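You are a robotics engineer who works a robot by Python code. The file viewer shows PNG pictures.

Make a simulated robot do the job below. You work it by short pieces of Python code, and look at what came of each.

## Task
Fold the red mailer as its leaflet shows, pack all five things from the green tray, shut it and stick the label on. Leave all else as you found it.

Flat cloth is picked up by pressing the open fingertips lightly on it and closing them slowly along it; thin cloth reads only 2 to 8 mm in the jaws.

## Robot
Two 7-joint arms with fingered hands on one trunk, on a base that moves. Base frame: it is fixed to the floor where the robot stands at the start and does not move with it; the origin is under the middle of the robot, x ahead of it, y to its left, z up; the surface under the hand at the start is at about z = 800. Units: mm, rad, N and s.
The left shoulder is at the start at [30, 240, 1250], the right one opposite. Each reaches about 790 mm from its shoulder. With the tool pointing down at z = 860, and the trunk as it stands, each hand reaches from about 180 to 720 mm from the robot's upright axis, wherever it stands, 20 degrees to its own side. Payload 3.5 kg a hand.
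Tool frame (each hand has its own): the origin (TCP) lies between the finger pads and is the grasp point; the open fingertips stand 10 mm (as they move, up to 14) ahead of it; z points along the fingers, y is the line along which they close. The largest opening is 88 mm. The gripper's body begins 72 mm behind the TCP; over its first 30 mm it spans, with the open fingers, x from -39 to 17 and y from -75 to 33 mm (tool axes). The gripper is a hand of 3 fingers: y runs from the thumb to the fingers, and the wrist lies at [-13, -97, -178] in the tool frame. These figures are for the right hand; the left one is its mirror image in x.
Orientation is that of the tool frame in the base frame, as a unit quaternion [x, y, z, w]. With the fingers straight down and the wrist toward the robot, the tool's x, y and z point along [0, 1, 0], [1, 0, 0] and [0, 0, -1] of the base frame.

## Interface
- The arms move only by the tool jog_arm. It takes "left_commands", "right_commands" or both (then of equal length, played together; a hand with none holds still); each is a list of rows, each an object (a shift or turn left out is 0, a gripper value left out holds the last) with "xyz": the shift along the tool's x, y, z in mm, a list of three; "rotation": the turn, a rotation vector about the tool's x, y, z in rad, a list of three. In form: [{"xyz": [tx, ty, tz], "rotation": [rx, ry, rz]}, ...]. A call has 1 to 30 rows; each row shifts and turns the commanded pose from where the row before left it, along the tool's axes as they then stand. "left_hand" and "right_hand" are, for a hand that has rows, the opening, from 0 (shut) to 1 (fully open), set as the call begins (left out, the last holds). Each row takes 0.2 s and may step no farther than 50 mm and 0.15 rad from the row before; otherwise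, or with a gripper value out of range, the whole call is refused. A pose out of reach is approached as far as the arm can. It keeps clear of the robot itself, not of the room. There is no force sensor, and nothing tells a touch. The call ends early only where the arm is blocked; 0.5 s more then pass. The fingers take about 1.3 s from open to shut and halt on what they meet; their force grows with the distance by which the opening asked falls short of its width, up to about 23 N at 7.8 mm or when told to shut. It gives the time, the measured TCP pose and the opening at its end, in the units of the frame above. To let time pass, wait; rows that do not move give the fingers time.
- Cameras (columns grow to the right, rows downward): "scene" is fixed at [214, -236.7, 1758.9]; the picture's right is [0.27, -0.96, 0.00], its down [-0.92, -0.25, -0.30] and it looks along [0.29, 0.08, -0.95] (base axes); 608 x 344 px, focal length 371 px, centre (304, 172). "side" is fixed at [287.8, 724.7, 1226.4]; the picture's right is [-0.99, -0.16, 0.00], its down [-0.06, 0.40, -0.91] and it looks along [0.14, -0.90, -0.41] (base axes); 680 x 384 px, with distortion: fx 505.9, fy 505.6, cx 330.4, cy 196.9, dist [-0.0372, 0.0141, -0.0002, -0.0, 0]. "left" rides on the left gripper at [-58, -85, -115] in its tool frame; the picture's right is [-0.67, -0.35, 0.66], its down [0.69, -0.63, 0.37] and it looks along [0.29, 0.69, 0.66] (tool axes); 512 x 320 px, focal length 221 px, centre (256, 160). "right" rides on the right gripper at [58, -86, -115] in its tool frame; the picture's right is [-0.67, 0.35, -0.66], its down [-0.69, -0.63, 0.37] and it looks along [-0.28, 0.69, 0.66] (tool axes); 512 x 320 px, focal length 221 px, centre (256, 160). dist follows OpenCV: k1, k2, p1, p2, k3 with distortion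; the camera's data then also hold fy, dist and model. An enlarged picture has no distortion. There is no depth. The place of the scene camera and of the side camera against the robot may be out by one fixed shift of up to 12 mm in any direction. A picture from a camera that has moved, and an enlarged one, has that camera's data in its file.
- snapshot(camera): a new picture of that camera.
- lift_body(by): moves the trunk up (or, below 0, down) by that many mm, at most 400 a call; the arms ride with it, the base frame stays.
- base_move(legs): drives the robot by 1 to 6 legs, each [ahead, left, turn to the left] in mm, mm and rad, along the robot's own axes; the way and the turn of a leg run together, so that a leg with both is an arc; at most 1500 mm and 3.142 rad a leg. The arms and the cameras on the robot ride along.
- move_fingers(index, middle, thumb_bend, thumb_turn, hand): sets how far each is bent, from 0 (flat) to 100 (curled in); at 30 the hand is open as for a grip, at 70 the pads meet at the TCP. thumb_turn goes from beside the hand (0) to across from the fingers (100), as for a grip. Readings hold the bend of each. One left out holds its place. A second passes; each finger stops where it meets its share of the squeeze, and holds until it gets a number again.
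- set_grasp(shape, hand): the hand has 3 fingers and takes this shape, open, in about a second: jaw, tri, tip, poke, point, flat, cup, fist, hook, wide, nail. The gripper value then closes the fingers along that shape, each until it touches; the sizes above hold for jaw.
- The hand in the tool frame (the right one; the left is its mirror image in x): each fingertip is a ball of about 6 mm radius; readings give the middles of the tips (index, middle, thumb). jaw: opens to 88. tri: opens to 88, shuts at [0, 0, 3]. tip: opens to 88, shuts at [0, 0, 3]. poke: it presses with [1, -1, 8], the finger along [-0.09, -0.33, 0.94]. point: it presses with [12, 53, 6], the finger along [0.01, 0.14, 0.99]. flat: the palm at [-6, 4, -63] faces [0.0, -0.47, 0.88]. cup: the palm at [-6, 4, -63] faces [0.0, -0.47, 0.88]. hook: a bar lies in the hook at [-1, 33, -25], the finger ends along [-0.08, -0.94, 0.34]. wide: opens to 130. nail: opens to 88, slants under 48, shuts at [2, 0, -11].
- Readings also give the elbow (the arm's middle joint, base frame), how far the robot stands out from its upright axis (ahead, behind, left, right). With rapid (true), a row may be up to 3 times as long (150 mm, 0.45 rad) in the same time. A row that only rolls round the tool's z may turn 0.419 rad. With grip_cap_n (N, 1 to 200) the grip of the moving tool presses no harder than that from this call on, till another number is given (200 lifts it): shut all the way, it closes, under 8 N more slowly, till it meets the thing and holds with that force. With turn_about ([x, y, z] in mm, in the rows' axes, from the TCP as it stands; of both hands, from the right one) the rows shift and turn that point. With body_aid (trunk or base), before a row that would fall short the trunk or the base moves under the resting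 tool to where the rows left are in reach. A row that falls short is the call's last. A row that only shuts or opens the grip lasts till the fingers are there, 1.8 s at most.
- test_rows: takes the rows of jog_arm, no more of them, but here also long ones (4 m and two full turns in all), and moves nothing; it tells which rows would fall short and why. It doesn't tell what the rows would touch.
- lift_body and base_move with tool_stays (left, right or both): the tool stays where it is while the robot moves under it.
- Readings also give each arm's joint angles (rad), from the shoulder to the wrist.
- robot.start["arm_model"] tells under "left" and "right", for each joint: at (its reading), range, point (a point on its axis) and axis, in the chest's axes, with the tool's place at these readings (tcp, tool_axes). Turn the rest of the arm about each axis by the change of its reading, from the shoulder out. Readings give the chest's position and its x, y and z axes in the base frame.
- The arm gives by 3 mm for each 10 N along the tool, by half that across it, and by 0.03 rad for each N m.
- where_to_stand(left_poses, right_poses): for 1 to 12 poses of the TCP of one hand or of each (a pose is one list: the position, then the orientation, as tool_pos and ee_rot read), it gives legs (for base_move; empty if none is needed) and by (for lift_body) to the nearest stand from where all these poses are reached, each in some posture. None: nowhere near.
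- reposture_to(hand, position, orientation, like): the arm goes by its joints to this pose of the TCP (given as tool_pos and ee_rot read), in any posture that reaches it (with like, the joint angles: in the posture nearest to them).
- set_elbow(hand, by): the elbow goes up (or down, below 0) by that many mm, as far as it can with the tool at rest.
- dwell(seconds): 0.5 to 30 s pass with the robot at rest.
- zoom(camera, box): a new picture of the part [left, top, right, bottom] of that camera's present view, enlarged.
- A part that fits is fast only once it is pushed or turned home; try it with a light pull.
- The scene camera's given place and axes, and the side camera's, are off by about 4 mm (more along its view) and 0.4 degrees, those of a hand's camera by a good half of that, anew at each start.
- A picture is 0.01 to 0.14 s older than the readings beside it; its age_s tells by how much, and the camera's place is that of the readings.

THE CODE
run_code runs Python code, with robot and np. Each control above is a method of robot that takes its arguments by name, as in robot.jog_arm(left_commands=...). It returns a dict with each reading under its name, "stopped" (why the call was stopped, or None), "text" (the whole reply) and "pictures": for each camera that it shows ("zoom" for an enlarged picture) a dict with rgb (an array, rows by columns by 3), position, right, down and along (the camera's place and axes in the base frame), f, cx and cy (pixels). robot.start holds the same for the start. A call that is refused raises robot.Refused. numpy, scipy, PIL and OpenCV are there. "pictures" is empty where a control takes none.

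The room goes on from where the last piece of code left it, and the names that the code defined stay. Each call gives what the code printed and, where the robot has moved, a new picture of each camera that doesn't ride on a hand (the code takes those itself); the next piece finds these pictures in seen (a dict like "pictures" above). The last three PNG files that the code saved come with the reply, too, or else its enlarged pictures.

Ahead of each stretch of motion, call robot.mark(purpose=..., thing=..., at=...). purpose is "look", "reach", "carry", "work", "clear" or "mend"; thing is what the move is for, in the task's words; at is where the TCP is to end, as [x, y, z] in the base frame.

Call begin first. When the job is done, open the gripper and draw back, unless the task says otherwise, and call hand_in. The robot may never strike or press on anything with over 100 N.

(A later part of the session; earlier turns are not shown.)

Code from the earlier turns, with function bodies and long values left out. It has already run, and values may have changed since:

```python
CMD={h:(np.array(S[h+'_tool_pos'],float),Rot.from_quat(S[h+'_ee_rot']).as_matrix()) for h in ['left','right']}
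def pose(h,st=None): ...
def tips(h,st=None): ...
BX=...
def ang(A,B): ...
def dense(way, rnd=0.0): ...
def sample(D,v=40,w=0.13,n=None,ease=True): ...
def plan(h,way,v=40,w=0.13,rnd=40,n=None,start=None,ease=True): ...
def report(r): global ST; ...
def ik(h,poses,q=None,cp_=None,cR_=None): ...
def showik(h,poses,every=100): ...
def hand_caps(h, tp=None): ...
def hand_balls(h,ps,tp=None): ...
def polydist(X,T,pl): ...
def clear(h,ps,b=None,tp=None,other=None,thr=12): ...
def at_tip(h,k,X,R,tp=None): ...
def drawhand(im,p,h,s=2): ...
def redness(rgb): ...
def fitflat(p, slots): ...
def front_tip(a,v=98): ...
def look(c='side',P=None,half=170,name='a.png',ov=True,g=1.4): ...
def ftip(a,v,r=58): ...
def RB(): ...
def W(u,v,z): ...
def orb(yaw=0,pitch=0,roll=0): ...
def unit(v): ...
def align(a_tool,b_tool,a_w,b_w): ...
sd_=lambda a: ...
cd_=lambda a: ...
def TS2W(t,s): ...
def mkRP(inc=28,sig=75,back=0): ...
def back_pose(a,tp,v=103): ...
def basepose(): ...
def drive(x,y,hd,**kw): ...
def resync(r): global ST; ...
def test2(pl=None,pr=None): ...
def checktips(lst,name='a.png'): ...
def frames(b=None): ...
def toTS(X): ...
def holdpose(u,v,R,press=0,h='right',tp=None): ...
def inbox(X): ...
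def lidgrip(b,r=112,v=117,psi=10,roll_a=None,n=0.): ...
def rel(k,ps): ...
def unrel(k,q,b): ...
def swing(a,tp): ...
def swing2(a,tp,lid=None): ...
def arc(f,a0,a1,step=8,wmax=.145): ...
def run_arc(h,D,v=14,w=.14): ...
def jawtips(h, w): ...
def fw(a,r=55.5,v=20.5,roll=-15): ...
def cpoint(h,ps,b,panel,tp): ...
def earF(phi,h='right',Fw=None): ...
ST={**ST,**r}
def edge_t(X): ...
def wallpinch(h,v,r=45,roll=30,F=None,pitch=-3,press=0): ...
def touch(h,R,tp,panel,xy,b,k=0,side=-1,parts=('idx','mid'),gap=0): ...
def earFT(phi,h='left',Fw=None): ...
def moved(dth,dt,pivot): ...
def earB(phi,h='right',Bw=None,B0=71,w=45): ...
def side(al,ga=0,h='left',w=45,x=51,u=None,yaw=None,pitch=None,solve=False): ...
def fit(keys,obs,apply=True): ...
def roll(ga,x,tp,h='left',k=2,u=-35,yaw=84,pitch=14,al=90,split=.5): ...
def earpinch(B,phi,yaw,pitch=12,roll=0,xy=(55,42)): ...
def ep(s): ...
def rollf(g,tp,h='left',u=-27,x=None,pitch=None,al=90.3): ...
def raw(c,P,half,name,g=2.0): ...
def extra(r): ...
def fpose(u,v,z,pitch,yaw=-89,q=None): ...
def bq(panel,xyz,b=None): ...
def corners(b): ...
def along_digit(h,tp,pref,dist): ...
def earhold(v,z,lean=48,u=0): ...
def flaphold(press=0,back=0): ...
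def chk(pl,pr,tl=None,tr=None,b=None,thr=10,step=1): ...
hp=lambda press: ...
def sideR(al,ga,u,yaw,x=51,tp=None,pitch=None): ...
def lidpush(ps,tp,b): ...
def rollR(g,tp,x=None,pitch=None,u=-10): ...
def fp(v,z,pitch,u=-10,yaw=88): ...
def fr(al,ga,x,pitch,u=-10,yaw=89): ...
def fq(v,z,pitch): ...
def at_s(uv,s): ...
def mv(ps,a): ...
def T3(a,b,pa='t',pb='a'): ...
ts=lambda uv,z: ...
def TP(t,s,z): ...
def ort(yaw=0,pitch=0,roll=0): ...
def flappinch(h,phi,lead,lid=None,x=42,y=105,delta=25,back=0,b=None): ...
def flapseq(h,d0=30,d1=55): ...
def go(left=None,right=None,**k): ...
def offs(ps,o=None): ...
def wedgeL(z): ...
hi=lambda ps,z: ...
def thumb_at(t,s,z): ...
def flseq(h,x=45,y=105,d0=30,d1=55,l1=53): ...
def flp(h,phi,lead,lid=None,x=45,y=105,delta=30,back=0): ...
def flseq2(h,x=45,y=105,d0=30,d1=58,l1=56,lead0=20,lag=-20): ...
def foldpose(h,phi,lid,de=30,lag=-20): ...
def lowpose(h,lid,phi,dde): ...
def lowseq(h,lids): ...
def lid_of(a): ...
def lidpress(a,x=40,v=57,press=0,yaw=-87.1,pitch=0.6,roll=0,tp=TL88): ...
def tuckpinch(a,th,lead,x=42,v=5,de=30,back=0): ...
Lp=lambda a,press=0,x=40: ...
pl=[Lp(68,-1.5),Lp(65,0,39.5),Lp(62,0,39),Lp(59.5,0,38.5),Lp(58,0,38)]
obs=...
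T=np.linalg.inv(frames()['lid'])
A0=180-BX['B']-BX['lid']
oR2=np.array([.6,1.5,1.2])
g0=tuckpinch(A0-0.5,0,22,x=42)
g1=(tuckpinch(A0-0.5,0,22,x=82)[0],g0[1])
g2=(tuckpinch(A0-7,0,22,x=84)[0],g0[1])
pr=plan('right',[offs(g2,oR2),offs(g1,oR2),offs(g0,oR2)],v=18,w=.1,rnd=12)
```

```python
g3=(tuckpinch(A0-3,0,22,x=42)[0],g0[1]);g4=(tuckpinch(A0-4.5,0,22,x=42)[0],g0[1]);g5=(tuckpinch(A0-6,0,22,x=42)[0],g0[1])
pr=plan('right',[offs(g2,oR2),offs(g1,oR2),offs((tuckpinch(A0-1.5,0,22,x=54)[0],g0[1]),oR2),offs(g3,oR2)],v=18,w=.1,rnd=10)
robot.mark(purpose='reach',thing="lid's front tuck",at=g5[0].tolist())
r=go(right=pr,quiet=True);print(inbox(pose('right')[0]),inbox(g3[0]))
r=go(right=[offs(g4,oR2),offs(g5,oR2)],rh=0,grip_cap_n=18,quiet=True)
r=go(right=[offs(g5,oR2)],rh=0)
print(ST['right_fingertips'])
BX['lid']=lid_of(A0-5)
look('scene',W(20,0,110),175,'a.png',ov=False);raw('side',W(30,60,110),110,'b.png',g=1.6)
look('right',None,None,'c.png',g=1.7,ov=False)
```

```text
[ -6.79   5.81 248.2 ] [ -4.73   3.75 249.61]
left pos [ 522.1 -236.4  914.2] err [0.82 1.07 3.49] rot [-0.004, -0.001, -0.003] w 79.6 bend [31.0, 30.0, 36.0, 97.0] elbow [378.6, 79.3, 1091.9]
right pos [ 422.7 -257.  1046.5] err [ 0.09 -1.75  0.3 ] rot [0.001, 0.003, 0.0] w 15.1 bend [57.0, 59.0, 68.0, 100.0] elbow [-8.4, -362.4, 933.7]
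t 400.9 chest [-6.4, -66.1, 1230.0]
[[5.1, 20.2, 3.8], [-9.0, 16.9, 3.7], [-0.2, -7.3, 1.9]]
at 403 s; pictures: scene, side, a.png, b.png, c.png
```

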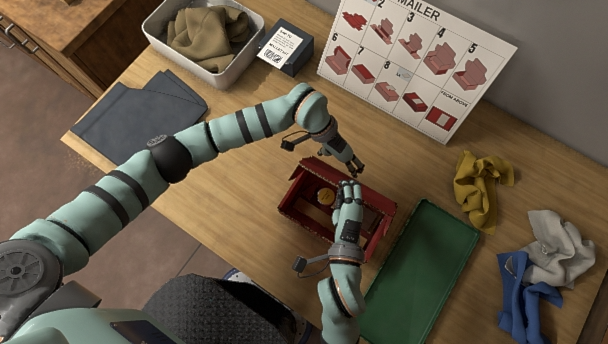

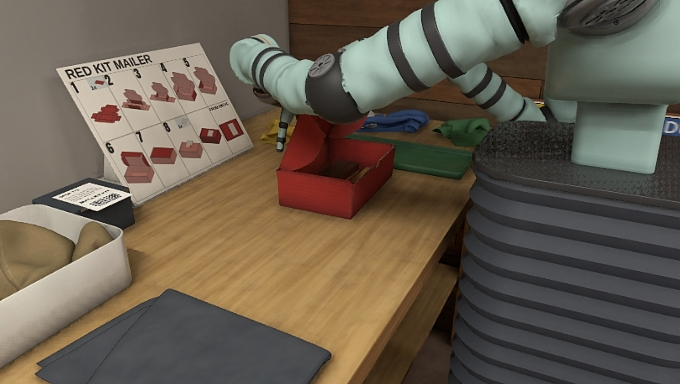

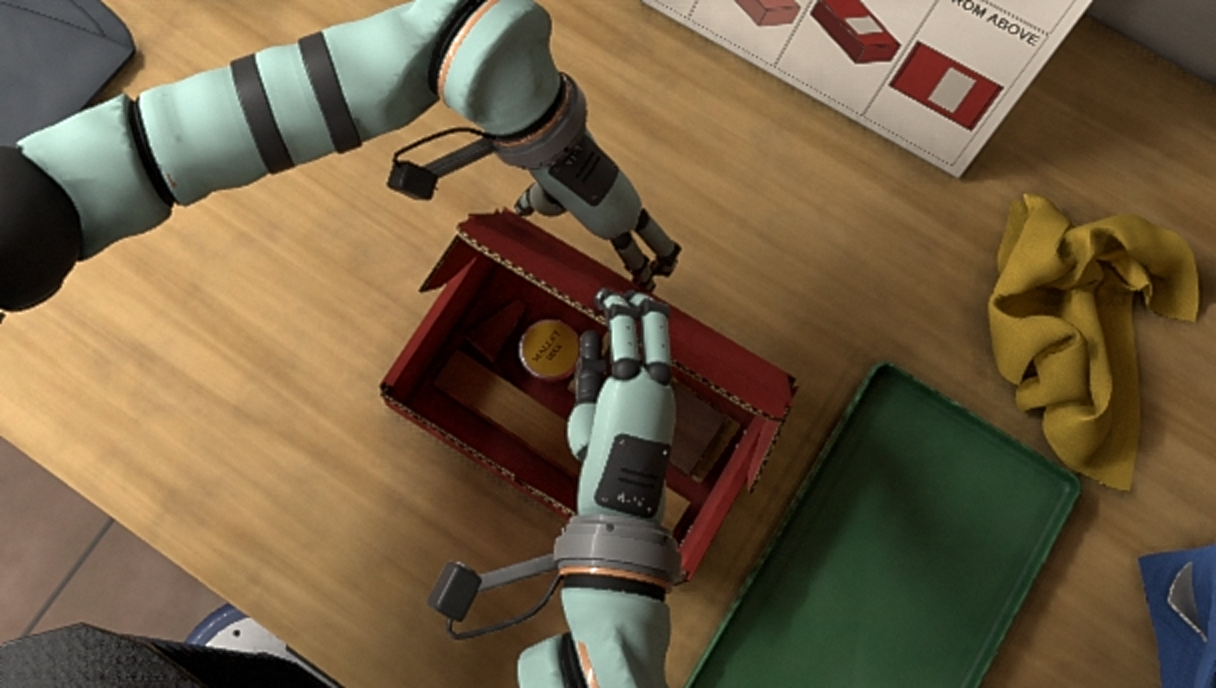

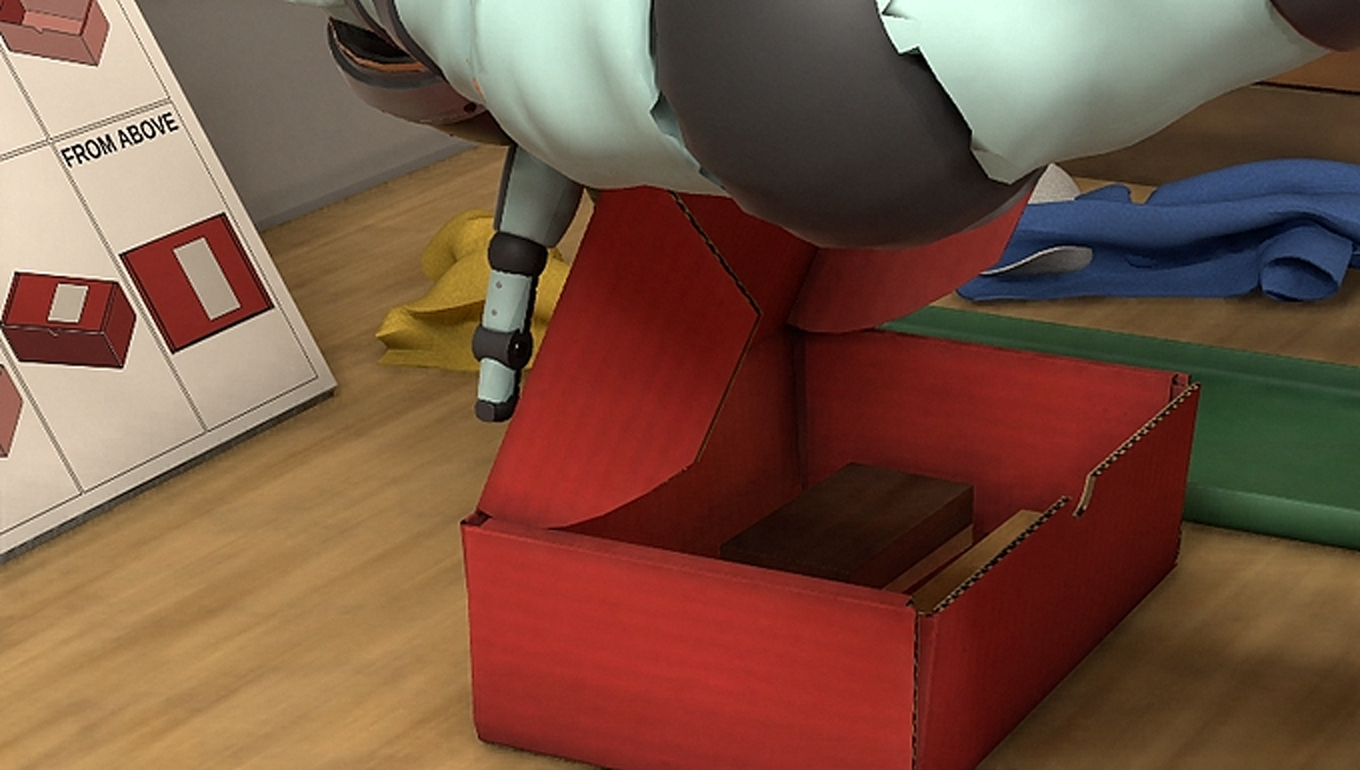

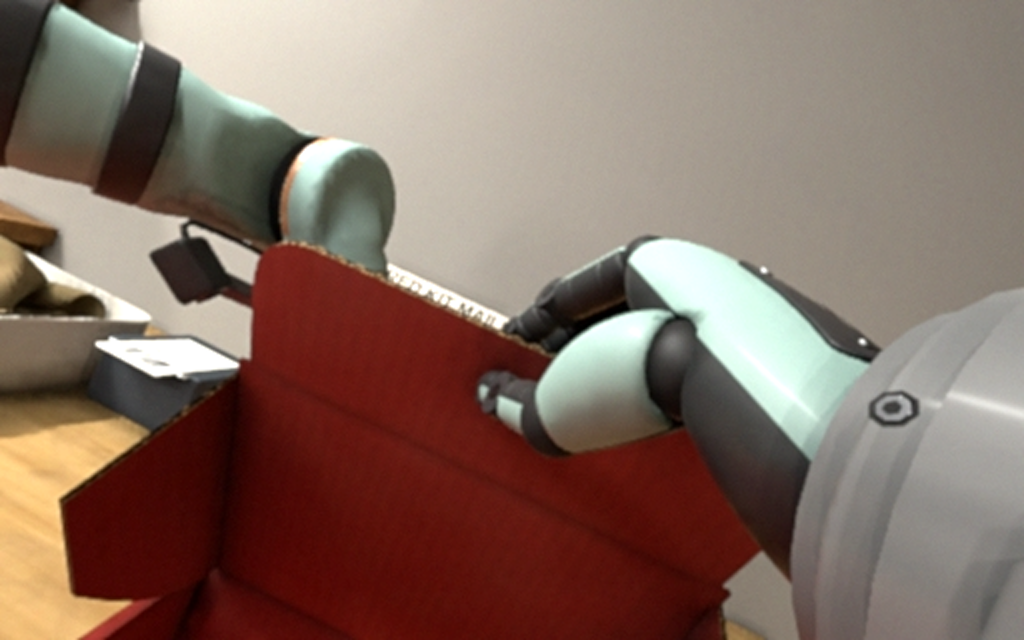

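```python
r=robot.move_fingers(index=78,middle=78,hand='right');report(r)
print(ST['right_fingertips'])
look('scene',W(20,0,110),175,'a.png',ov=False);raw('side',W(30,60,110),110,'b.png',g=1.6)
look('right',None,None,'c.png',g=1.7,ov=False)
```

```text
left pos [ 522.  -236.3  914.3] err [0.72 1.17 3.59] rot [-0.004, -0.001, -0.003] w 79.6 bend [31.0, 30.0, 36.0, 97.0] elbow [378.6, 79.3, 1091.9]
right pos [ 421.9 -255.6 1047.1] err [-0.71 -0.35  0.9 ] rot [-0.0, -0.002, -0.0] w 0.0 bend [63.0, 65.0, 74.0, 100.0] elbow [-12.4, -361.8, 935.6]
t 405.6 chest [-6.6, -65.9, 1230.0]
[[6.1, 14.1, 2.8], [-9.2, 11.6, 2.0], [1.4, 4.3, -0.6]]
at 408 s; pictures: scene, side, a.png, b.png, c.png
```

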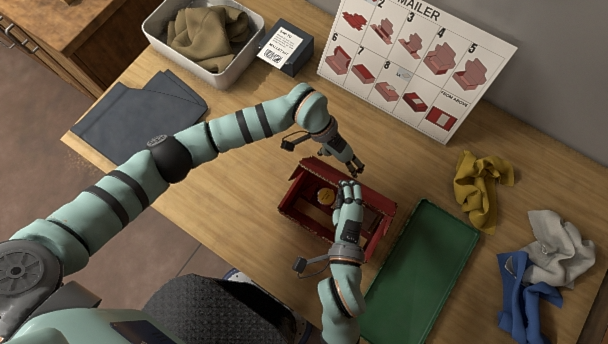

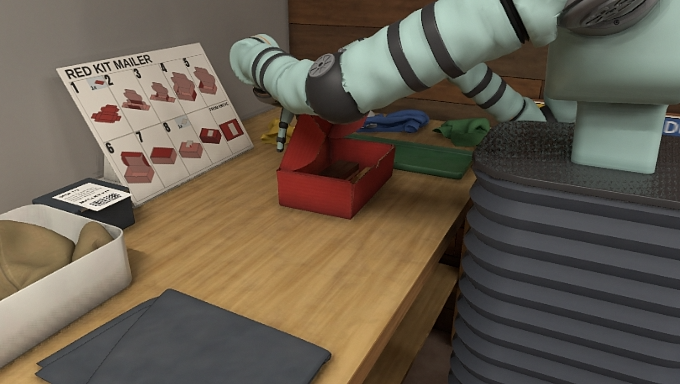

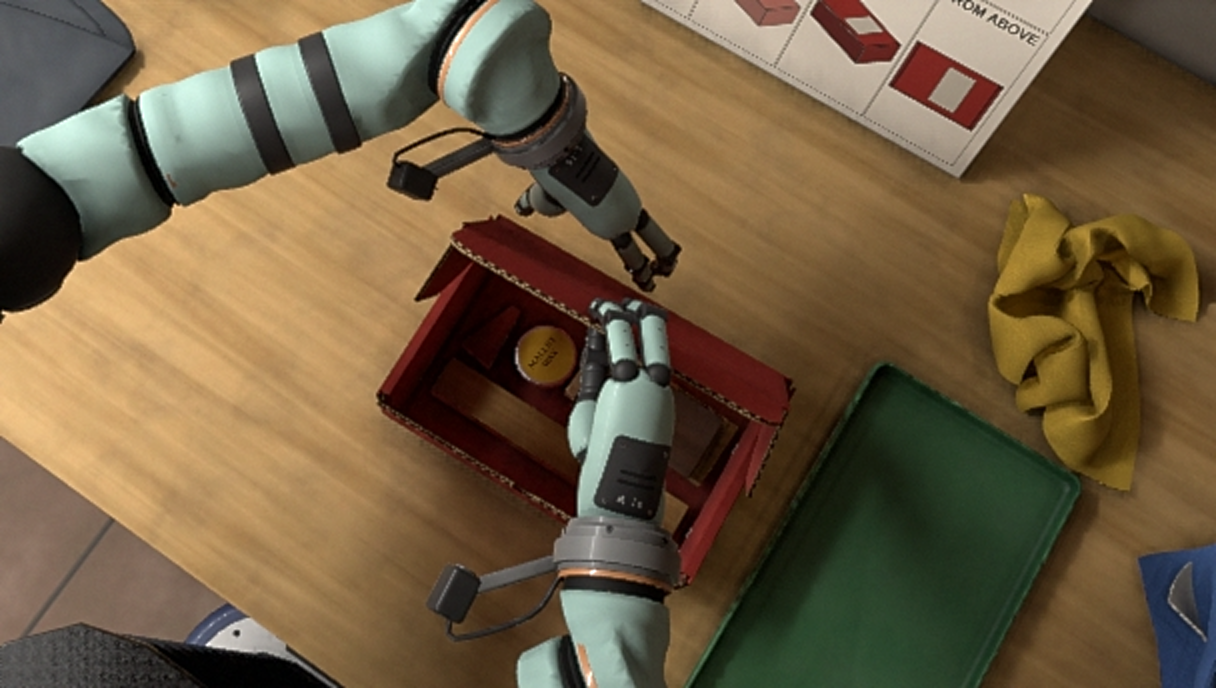

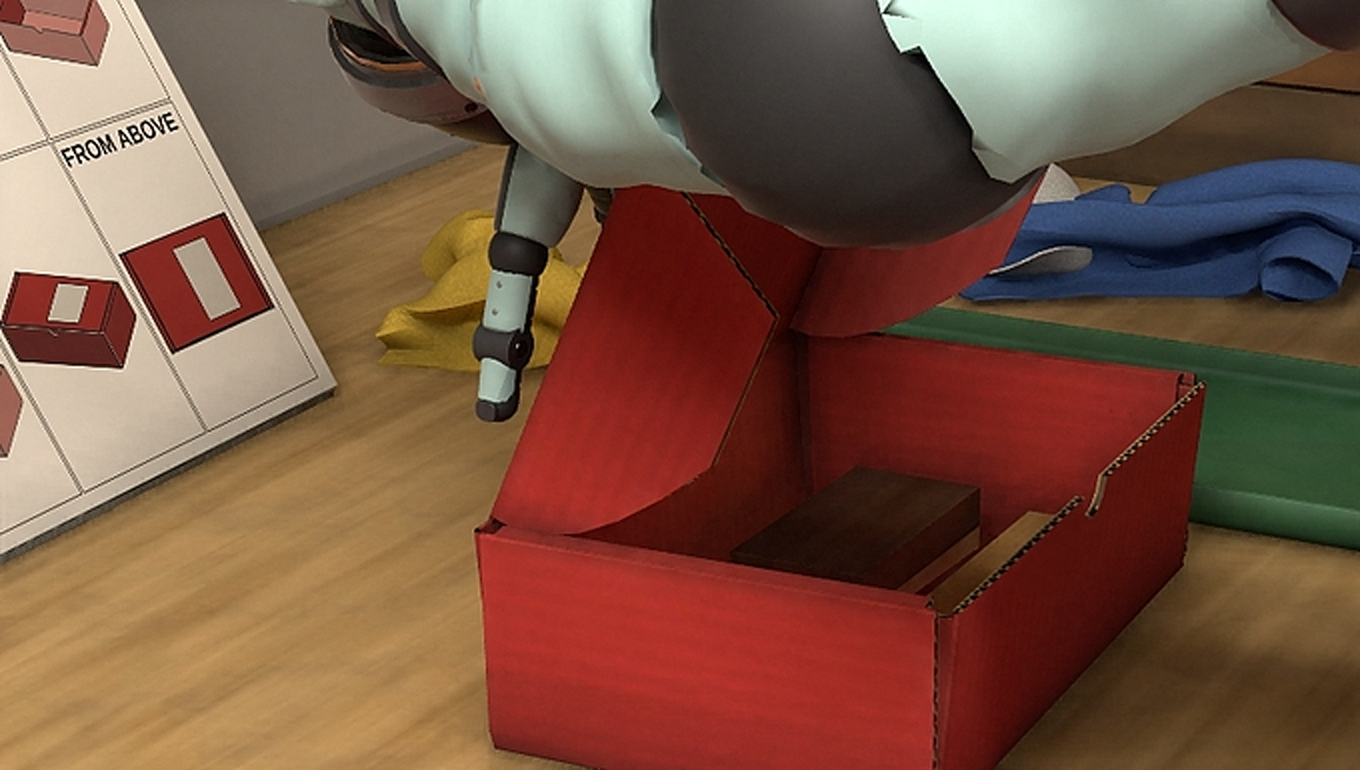

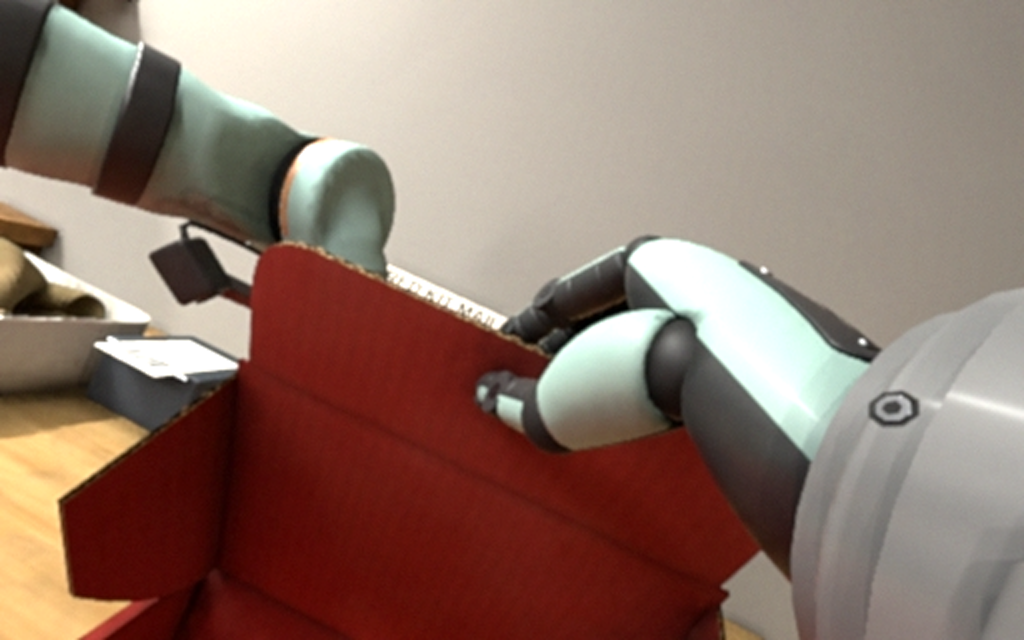

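```python
BX.update(tuck=8)
obs=[('b','flL',(63,-120,0),(777,316)),('b','flL',(63,-64,0),(714,465)),('b','oL',(74,-77.5,-1.5),(476,535)),('b','base',(77.5,124.2,-1.5),(494,747)),('b','oL',(74,77.5,-1.5),(935,611)),('b','base',(-77.5,-124.2,-1.5),(1184,566)),
('a','flL',(63,-120,0),(416,299)),('a','flR',(63,120,0),(748,494)),('a','oL',(74,77.5,-1.5),(377,396)),('a','oR',(74,-77.5,-1.5),(683,587)),('a','oR',(74,77.5,-1.5),(795,388)),
('c','lid',(150,112.5,1.5),(240,361)),('c','lid',(150,-112.5,1.5),(726,592)),('c','flL',(63,-120,0),(61,500)),('c','flL',(63,-64,0),(70,594)),('c','tuck',(67,88,0),(300,245)),('a','tuck',(67,88,0),(466,254))]
fit(['x','y','th','lid','flL','flR','B','tuck'],obs)
print('a',180-BX['B']-BX['lid'])
T=np.linalg.inv(frames()['lid']);print([(T@np.r_[x,1])[:3] for x in tips('left')])
T=np.linalg.inv(frames()['tuck']);print([(T@np.r_[x,1])[:3] for x in tips('right')])
look('scene',W(20,0,110),175,'a.png');raw('side',W(60,112,85),40,'b.png',g=1.6)
look('right',W(10,0,220),190,'c.png',g=1.7)
```

```text
{'x': 427.5, 'y': -261.9, 'th': -0.2747, 'lid': 26.3, 'flL': 83.1, 'flR': 82.1, 'B': 86.5, 'tuck': 7.9} res mm [1.7 1.1 2.1 1.6 0.5 0.7 0.7 0.8 1.6 5.2 1.  2.1 2.8 0.4 2.2 1.4 1.8]
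a 67.22521911009059
[array([ 36.43,  -0.27, -12.76]), array([ 29.71,   0.24, -26.75]), array([ 33.97,  99.64, -17.38])]
[array([48.9 , 11.04, -5.44]), array([41.67, -2.67, -4.5 ]), array([47.14,  5.4 ,  4.3 ])]
at 412 s; pictures: a.png, b.png, c.png
```

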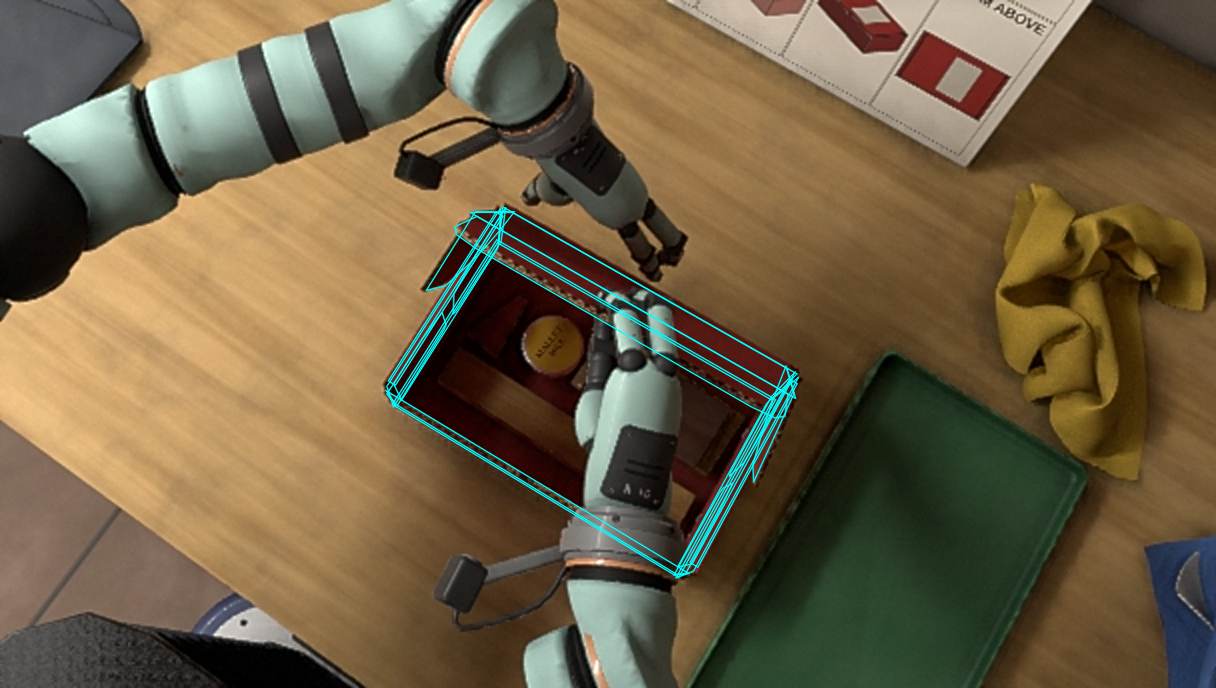

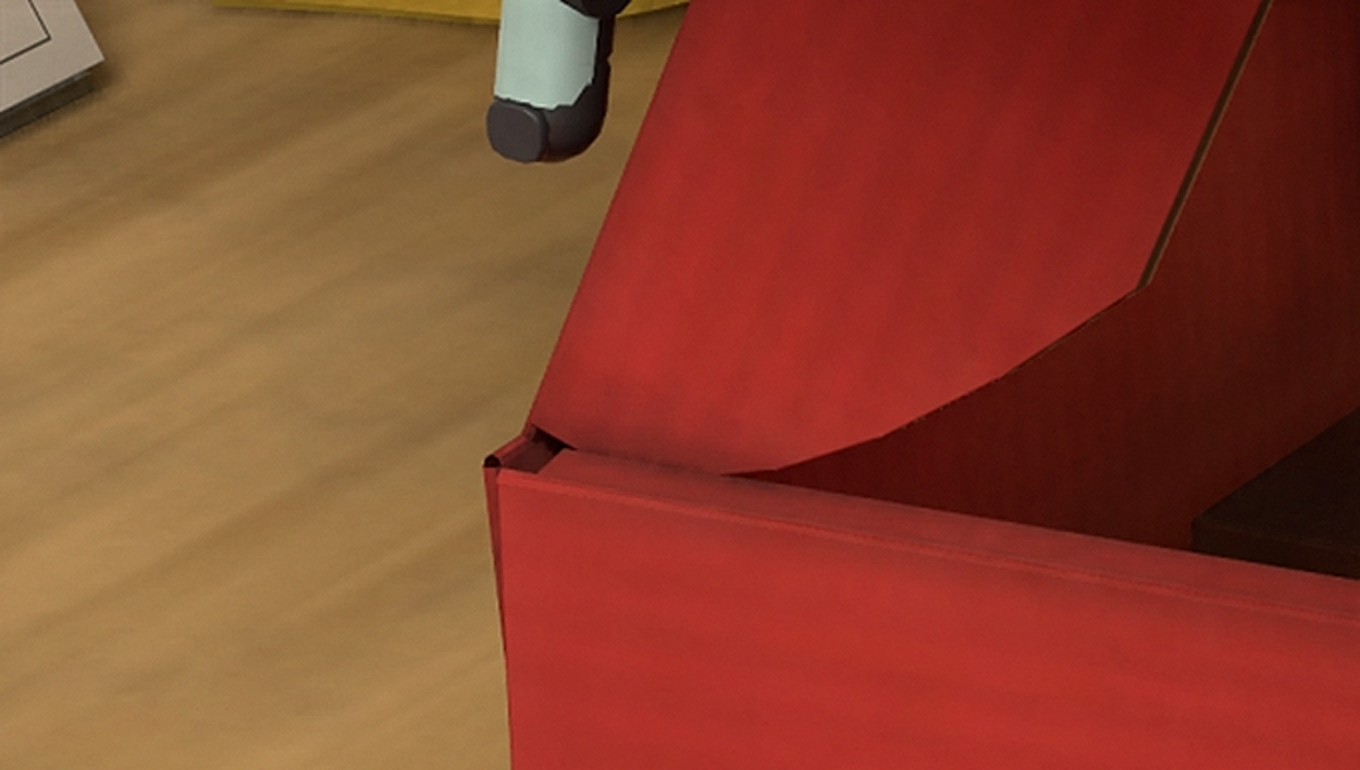

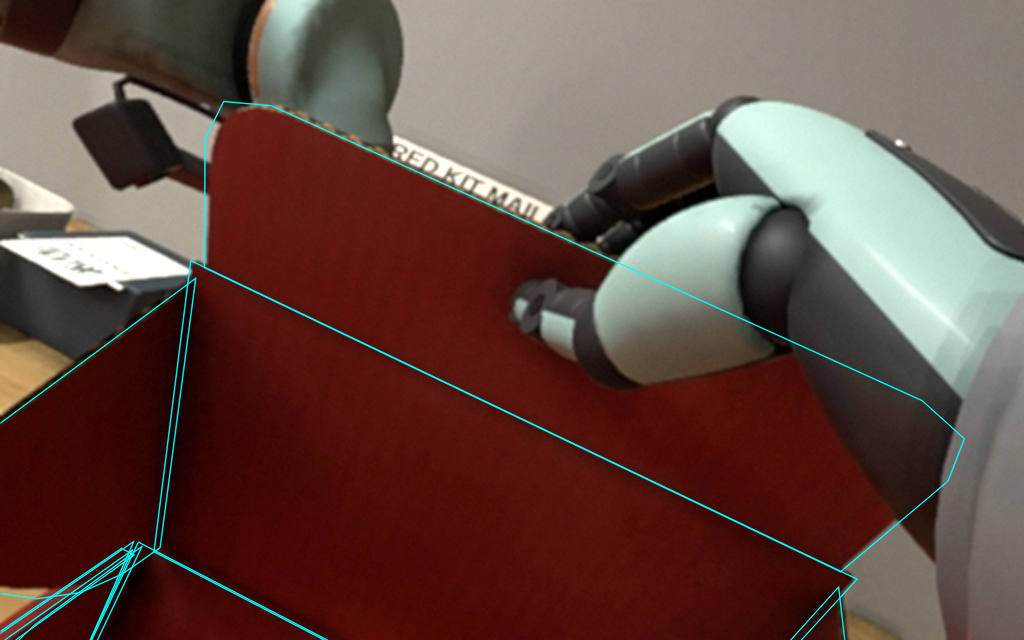

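```python
ub=RB()[:,0];vb=RB()[:,1]
cpin=np.array([0,8.6,1.0]);PR,RR=pose('right');q0=(np.linalg.inv(frames()['tuck'])@np.r_[PR+RR@cpin,1])[:3];print(q0)
eR=CMD['right'][0]-PR;print(eR)
def tp2(a,th,lead,x=None):
    b={**BX,'lid':lid_of(a)};X=(frames({**b,'tuck':th})['tuck']@np.array([x or q0[0],q0[1],0,1.]))[:3]
    R=tuckpinch(a,th,lead)[1];return (X-R@cpin,R)
oL2=np.array([-.7,-1.2,-3.2])
Lp=lambda a,press=0,x=38:offs(lidpress(a,x=x,v=53,press=press-1.3),oL2)
seq=[(66.5,12,14),(65.5,17,13),(64,23,11),(62.5,30,8),(61,37,4),(60,45,-1),(59,53,-6),(58.5,61,-11),(58,69,-16),(57.5,77,-21),(57,83,-24),(57,87,-26)]
pr=[offs(tp2(*s),np.array([.6,1.3,0])) for s in seq];pl=[Lp(s[0],press=-1.5 if s[1]<35 else 0) for s in seq]
print(np.linalg.norm(pr[0][0]-CMD['right'][0]),ang(pr[0][1],CMD['right'][1]),np.linalg.norm(pl[0][0]-CMD['left'][0]),ang(pl[0][1],CMD['left'][1]))
for s,p,l in zip(seq,pr,pl): print(s,inbox(p[0]),inbox(l[0]),clear('right',p,{'lid':lid_of(s[0]),'tuck':s[1]},None,other=('left',l,None),thr=28))
print(test2(pl,pr))
```

```text
[46.17  4.91 -0.37]
[ 0.71  0.35 -0.9 ]
5.883672194230422 0.08497172429132353 6.699451846920048 0.0452939637572827
(66.5, 12, 14) [-11.67   5.82 243.53] [ 77.62  51.66 111.68] tuck:th3 -3.4
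(65.5, 17, 13) [-17.29   5.82 238.94] [ 76.94  51.66 111.58] tuck:th3 -3.4
(64, 23, 11) [-24.45   5.82 232.46] [ 75.92  51.66 111.41] tuck:mid3 -3.6
(62.5, 30, 8) [-31.35   5.82 224.75] [ 74.91  51.66 111.2 ] tuck:mid3 -3.8
(61, 37, 4) [-37.45   5.82 216.55] [ 72.59  51.66 110.25] tuck:mid3 -4.2
(60, 45, -1) [-41.6    5.82 208.19] [ 71.94  51.66 110.06] tuck:mid3 -4.7
(59, 53, -6) [-44.61   5.82 199.53] [ 71.29  51.66 109.86] tuck:mid3 -5.3
(58.5, 61, -11) [-45.43   5.82 191.87] [ 70.96  51.66 109.75] tuck:mid3 -5.8
(58, 69, -16) [-45.22   5.82 184.27] [ 70.64  51.66 109.64] tuck:mid3 -6.4
(57.5, 77, -21) [-44.01   5.82 176.88] [ 70.32  51.66 109.53] tuck:mid3 -6.9
(57, 83, -24) [-42.56   5.82 171.3 ] [ 69.99  51.66 109.42] tuck:mid3 -7.3
(57, 87, -26) [-40.74   5.82 168.44] [ 69.99  51.66 109.42] tuck:mid3 -7.5; table:wrist 23.4
every row is in reach
at 414 s; pictures: scene, side
```

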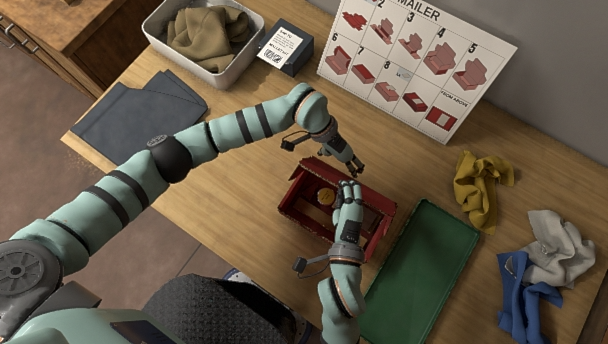

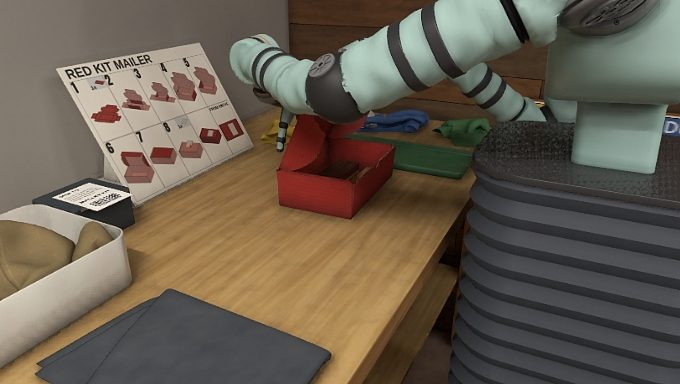

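```python
robot.mark(purpose='work',thing="fold the lid's front tuck",at=pr[-2][0].tolist())
r=go(left=pl[:6],right=pr[:6])
BX.update(lid=lid_of(60),tuck=45,flL=85,flR=85)
print(ST['right_fingertips'])
look('scene',W(20,0,110),175,'a.png',ov=False);look('side',W(20,60,110),130,'b.png',g=1.6,ov=False)
look('right',None,None,'c.png',g=1.7)
```

```text
left pos [ 511.9 -229.5  912.8] err [1.17 2.17 2.74] rot [-0.003, 0.001, -0.004] w 79.6 bend [31.0, 30.0, 36.0, 97.0] elbow [372.6, 97.5, 1081.1]
right pos [ 388.4 -245.9 1009.7] err [-0.62 -0.91  1.51] rot [0.001, -0.001, -0.001] w 0.0 bend [64.0, 63.0, 72.0, 100.0] elbow [-90.1, -322.3, 929.0]
t 415.5 chest [-7.0, -65.7, 1229.9]
[[6.1, 14.1, 2.8], [-9.1, 14.2, 2.7], [0.1, 2.7, -0.4]]
at 417 s; pictures: scene, side, a.png, b.png, c.png
```

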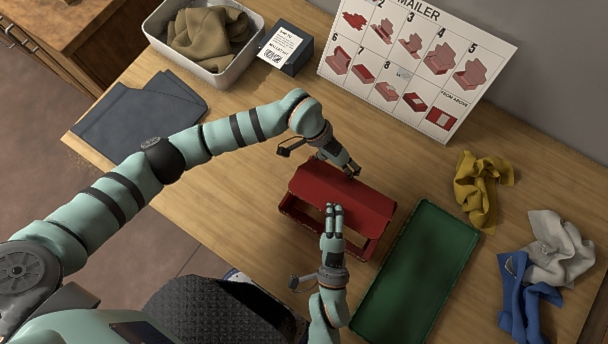

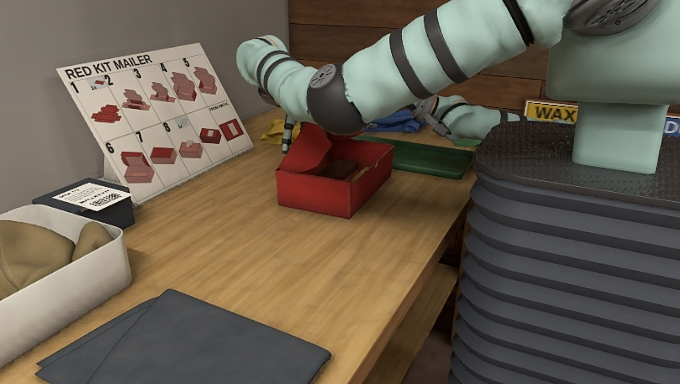

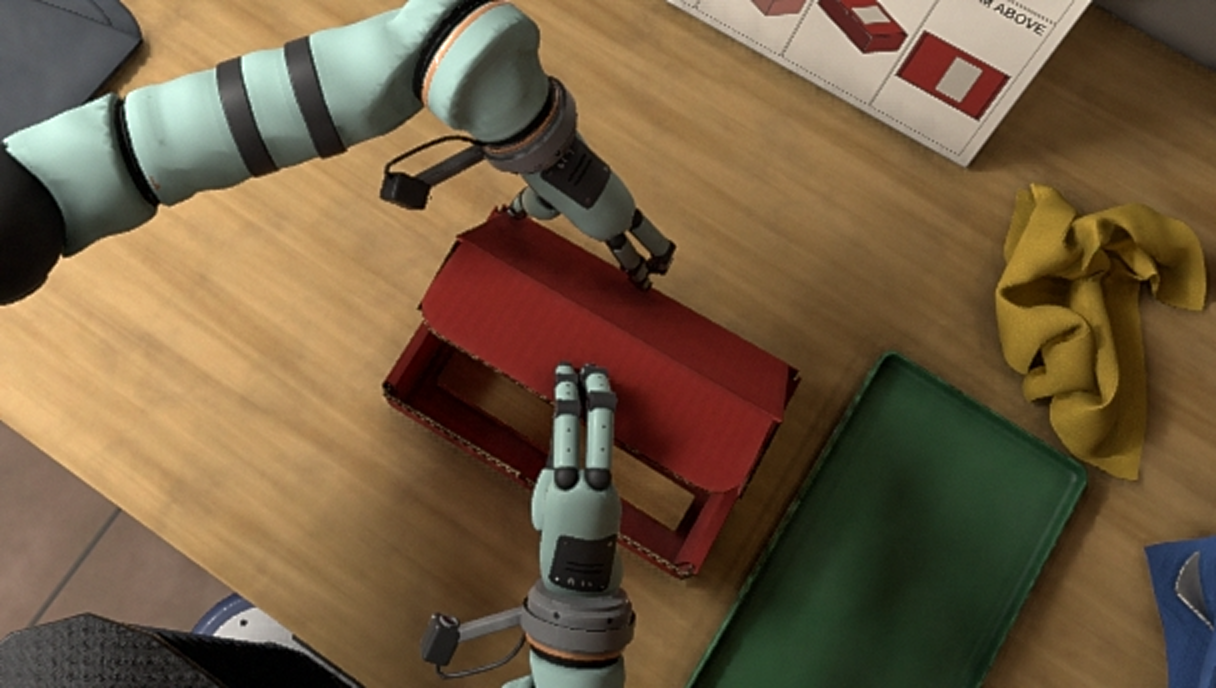

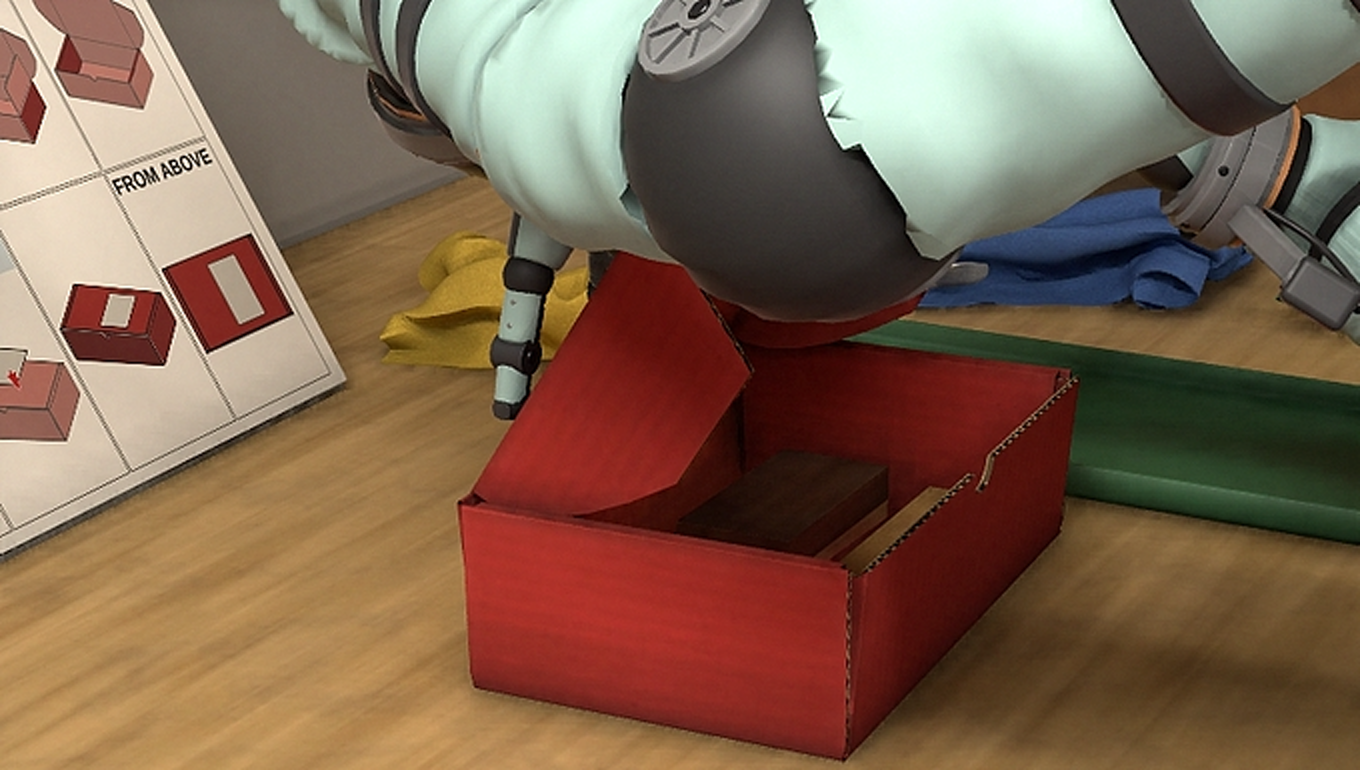

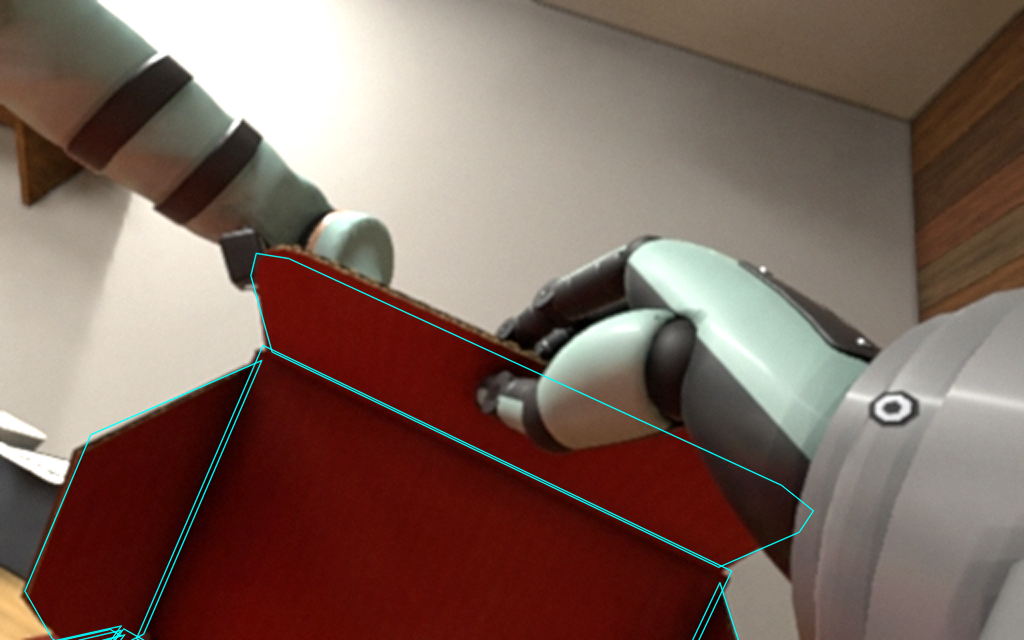

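```python
seq2=[(59,53,-6),(58.5,61,-12),(58,69,-17),(57.5,77,-22),(57.2,83,-25),(57,86,-27)]
pr=[offs(tp2(*s),np.array([.6,1.0,-1.0])) for s in seq2];pl=[Lp(s[0],press=0.7) for s in seq2]
r=go(left=pl,right=pr)
BX.update(lid=lid_of(57),tuck=86,flL=86,flR=86)
print(ST['right_fingertips'],ST['right_joint angles'])
look('scene',W(20,0,110),175,'a.png',ov=False);look('side',W(-40,30,110),190,'b.png',g=1.6,ov=False)
look('right',None,None,'c.png',g=1.7)
```

```text
left pos [ 509.5 -229.2  913.3] err [1.21 1.79 4.26] rot [-0.004, -0.007, -0.0] w 75.7 bend [31.0, 30.0, 38.0, 98.0] elbow [374.4, 97.2, 1080.2]
right pos [ 384.9 -245.6  969.3] err [-4.27 -0.27  1.15] rot [0.004, -0.003, 0.002] w 0.0 bend [66.0, 63.0, 72.0, 100.0] elbow [-61.6, -305.9, 927.4]
t 421.1 chest [-7.9, -63.9, 1230.4]
[[6.1, 11.6, 1.6], [-8.9, 14.9, 2.6], [-0.5, 1.5, 0.0]] [-0.082, 0.045, -0.346, 1.607, -0.527, 0.96, 0.075]
at 423 s; pictures: scene, side, a.png, b.png, c.png
```

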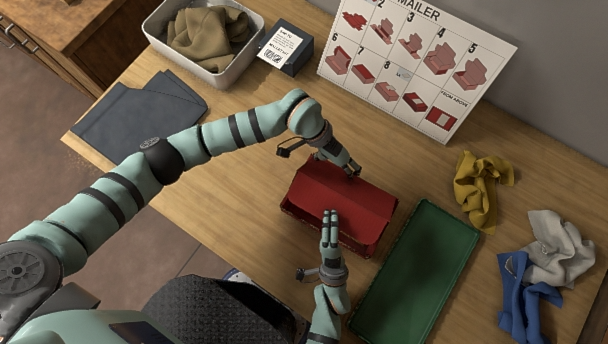

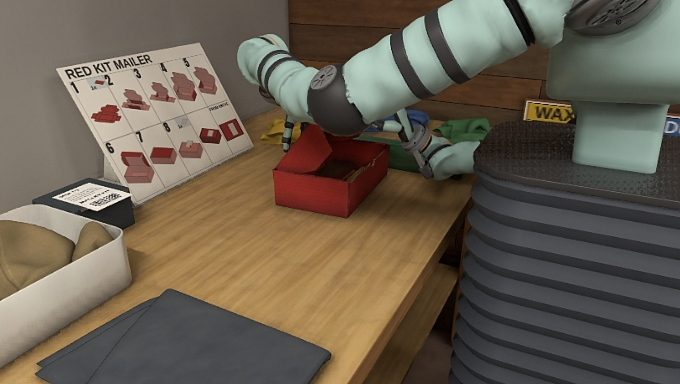

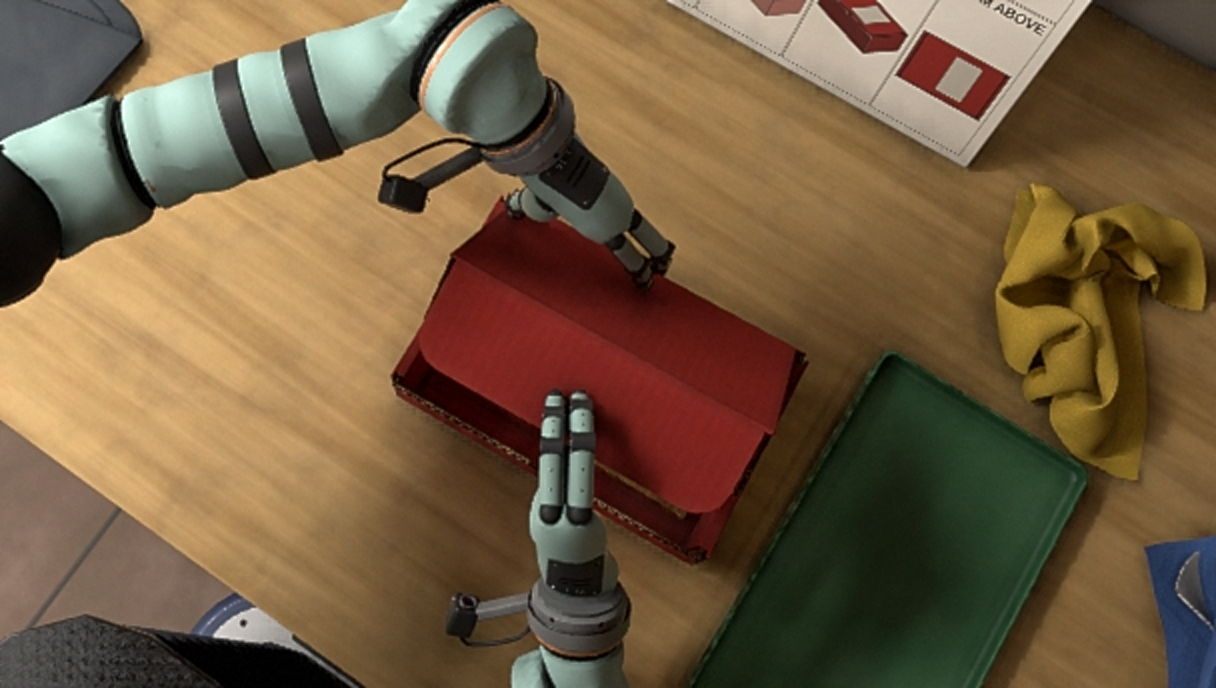

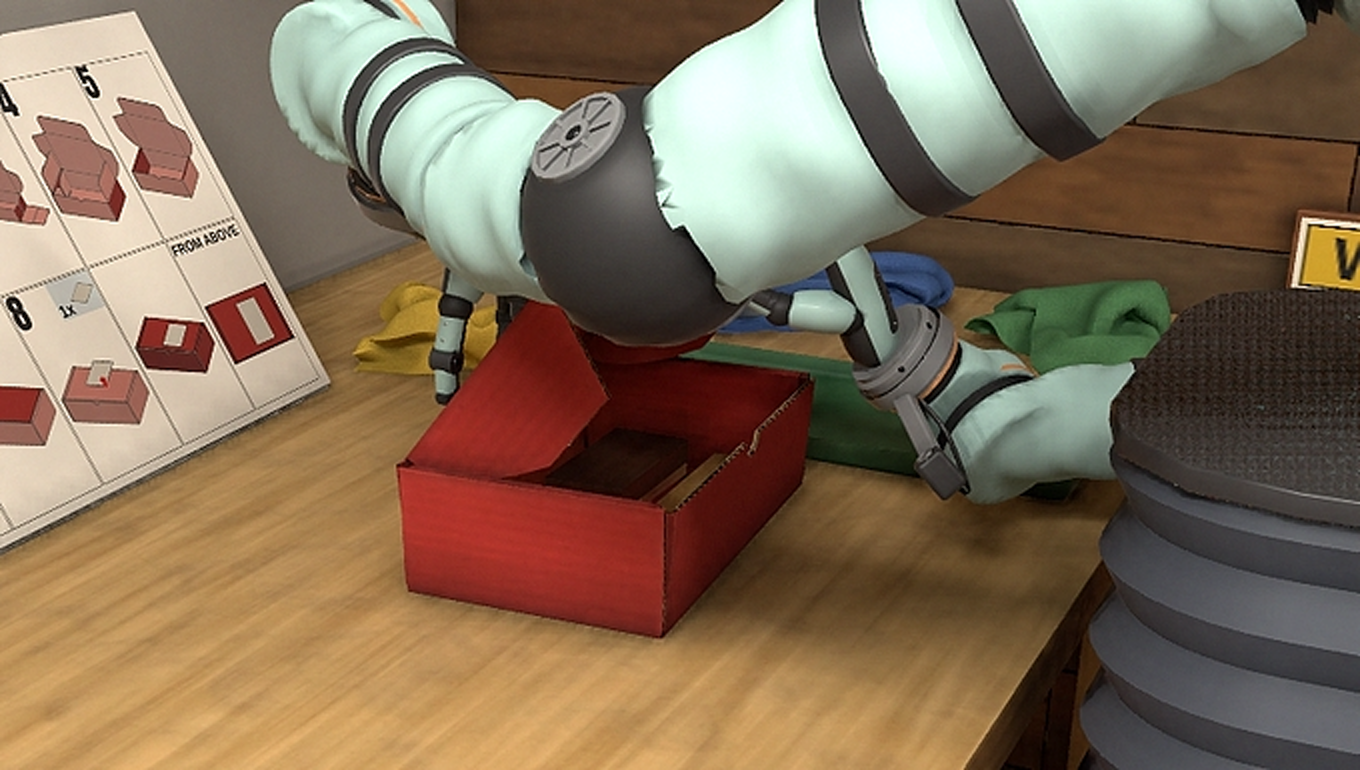

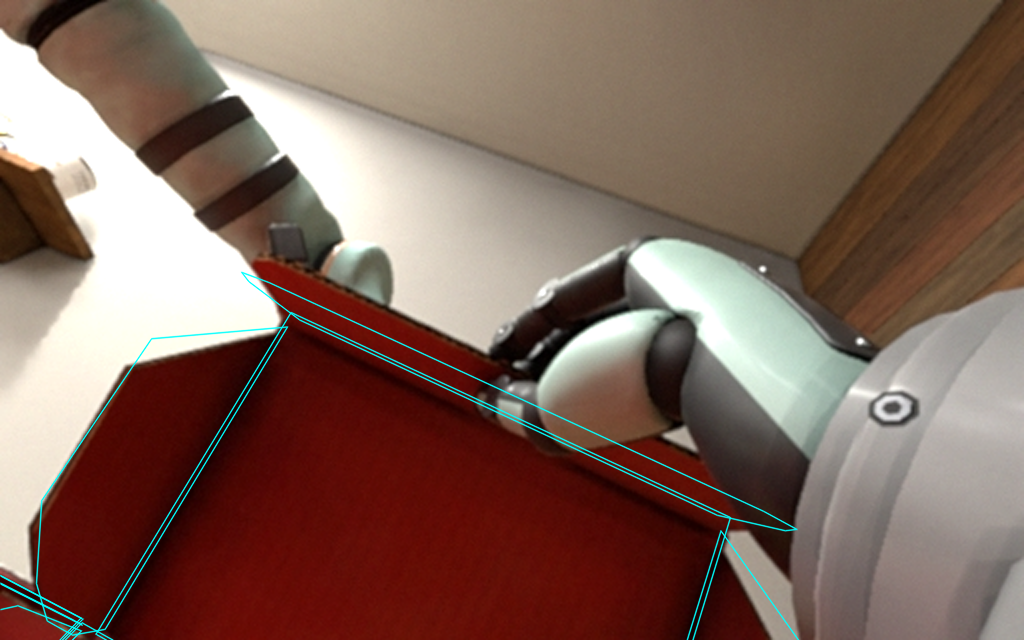

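```python
BX.update(tuck=70,lid=43)
obs=[('b','flL',(63,-120,0),(609,397)),('b','flL',(63,-64,0),(552,468)),('b','oL',(74,-77.5,-1.5),(398,467)),('b','base',(77.5,124.2,-1.5),(408,590)),('b','oL',(74,77.5,-1.5),(666,511)),('b','base',(-77.5,124.2,-1.5),(662,637)),('b','base',(-77.5,-124.2,-1.5),(803,481)),
('a','oL',(74,77.5,-1.5),(392,378)),('a','oR',(74,-77.5,-1.5),(703,561)),('a','oR',(74,77.5,-1.5),(807,359)),('a','lid',(150,112.5,-1.5),(451,255)),('a','lid',(150,-112.5,-1.5),(774,432)),('a','tuck',(67,-88,-1.5),(694,512)),('a','tuck',(67,88,-1.5),(434,368)),
('c','lid',(150,112.5,1.5),(281,321)),('c','lid',(150,-112.5,1.5),(731,531)),('c','flL',(63,-120,0),(125,368)),('c','flL',(63,-64,0),(31,527)),('c','tuck',(67,88,0),(274,258))]
fit(['x','y','th','lid','flL','B','tuck'],obs)
print('a',180-BX['B']-BX['lid'])
T=np.linalg.inv(frames()['lid']);print([(T@np.r_[x,1])[:3] for x in tips('left')])
T=np.linalg.inv(frames()['tuck']);print([(T@np.r_[x,1])[:3] for x in tips('right')])
look('scene',W(20,0,110),175,'a.png');look('side',W(-40,30,110),190,'b.png',g=1.6)
look('left',W(30,70,110),150,'c.png',g=1.7)
```

```text
{'x': 437.3, 'y': -265.5, 'th': -0.2548, 'lid': 41.0, 'flL': 87.1, 'B': 87.0, 'tuck': 71.8} res mm [0.7 0.9 2.2 1.7 0.8 2.2 2.1 1.5 4.5 3.2 0.7 0.5 6.8 0.7 1.5 2.  1.1 2.3 2.2]
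a 51.99438369842618
[array([44.21,  3.43, -6.97]), array([ 33.88,   3.61, -16.31]), array([ 43.01, 103.52,  -7.88])]
[array([46.89, 12.1 , -4.43]), array([38.15, -0.55, -5.05]), array([48.26,  5.59,  5.76])]
at 427 s; pictures: a.png, b.png, c.png
```

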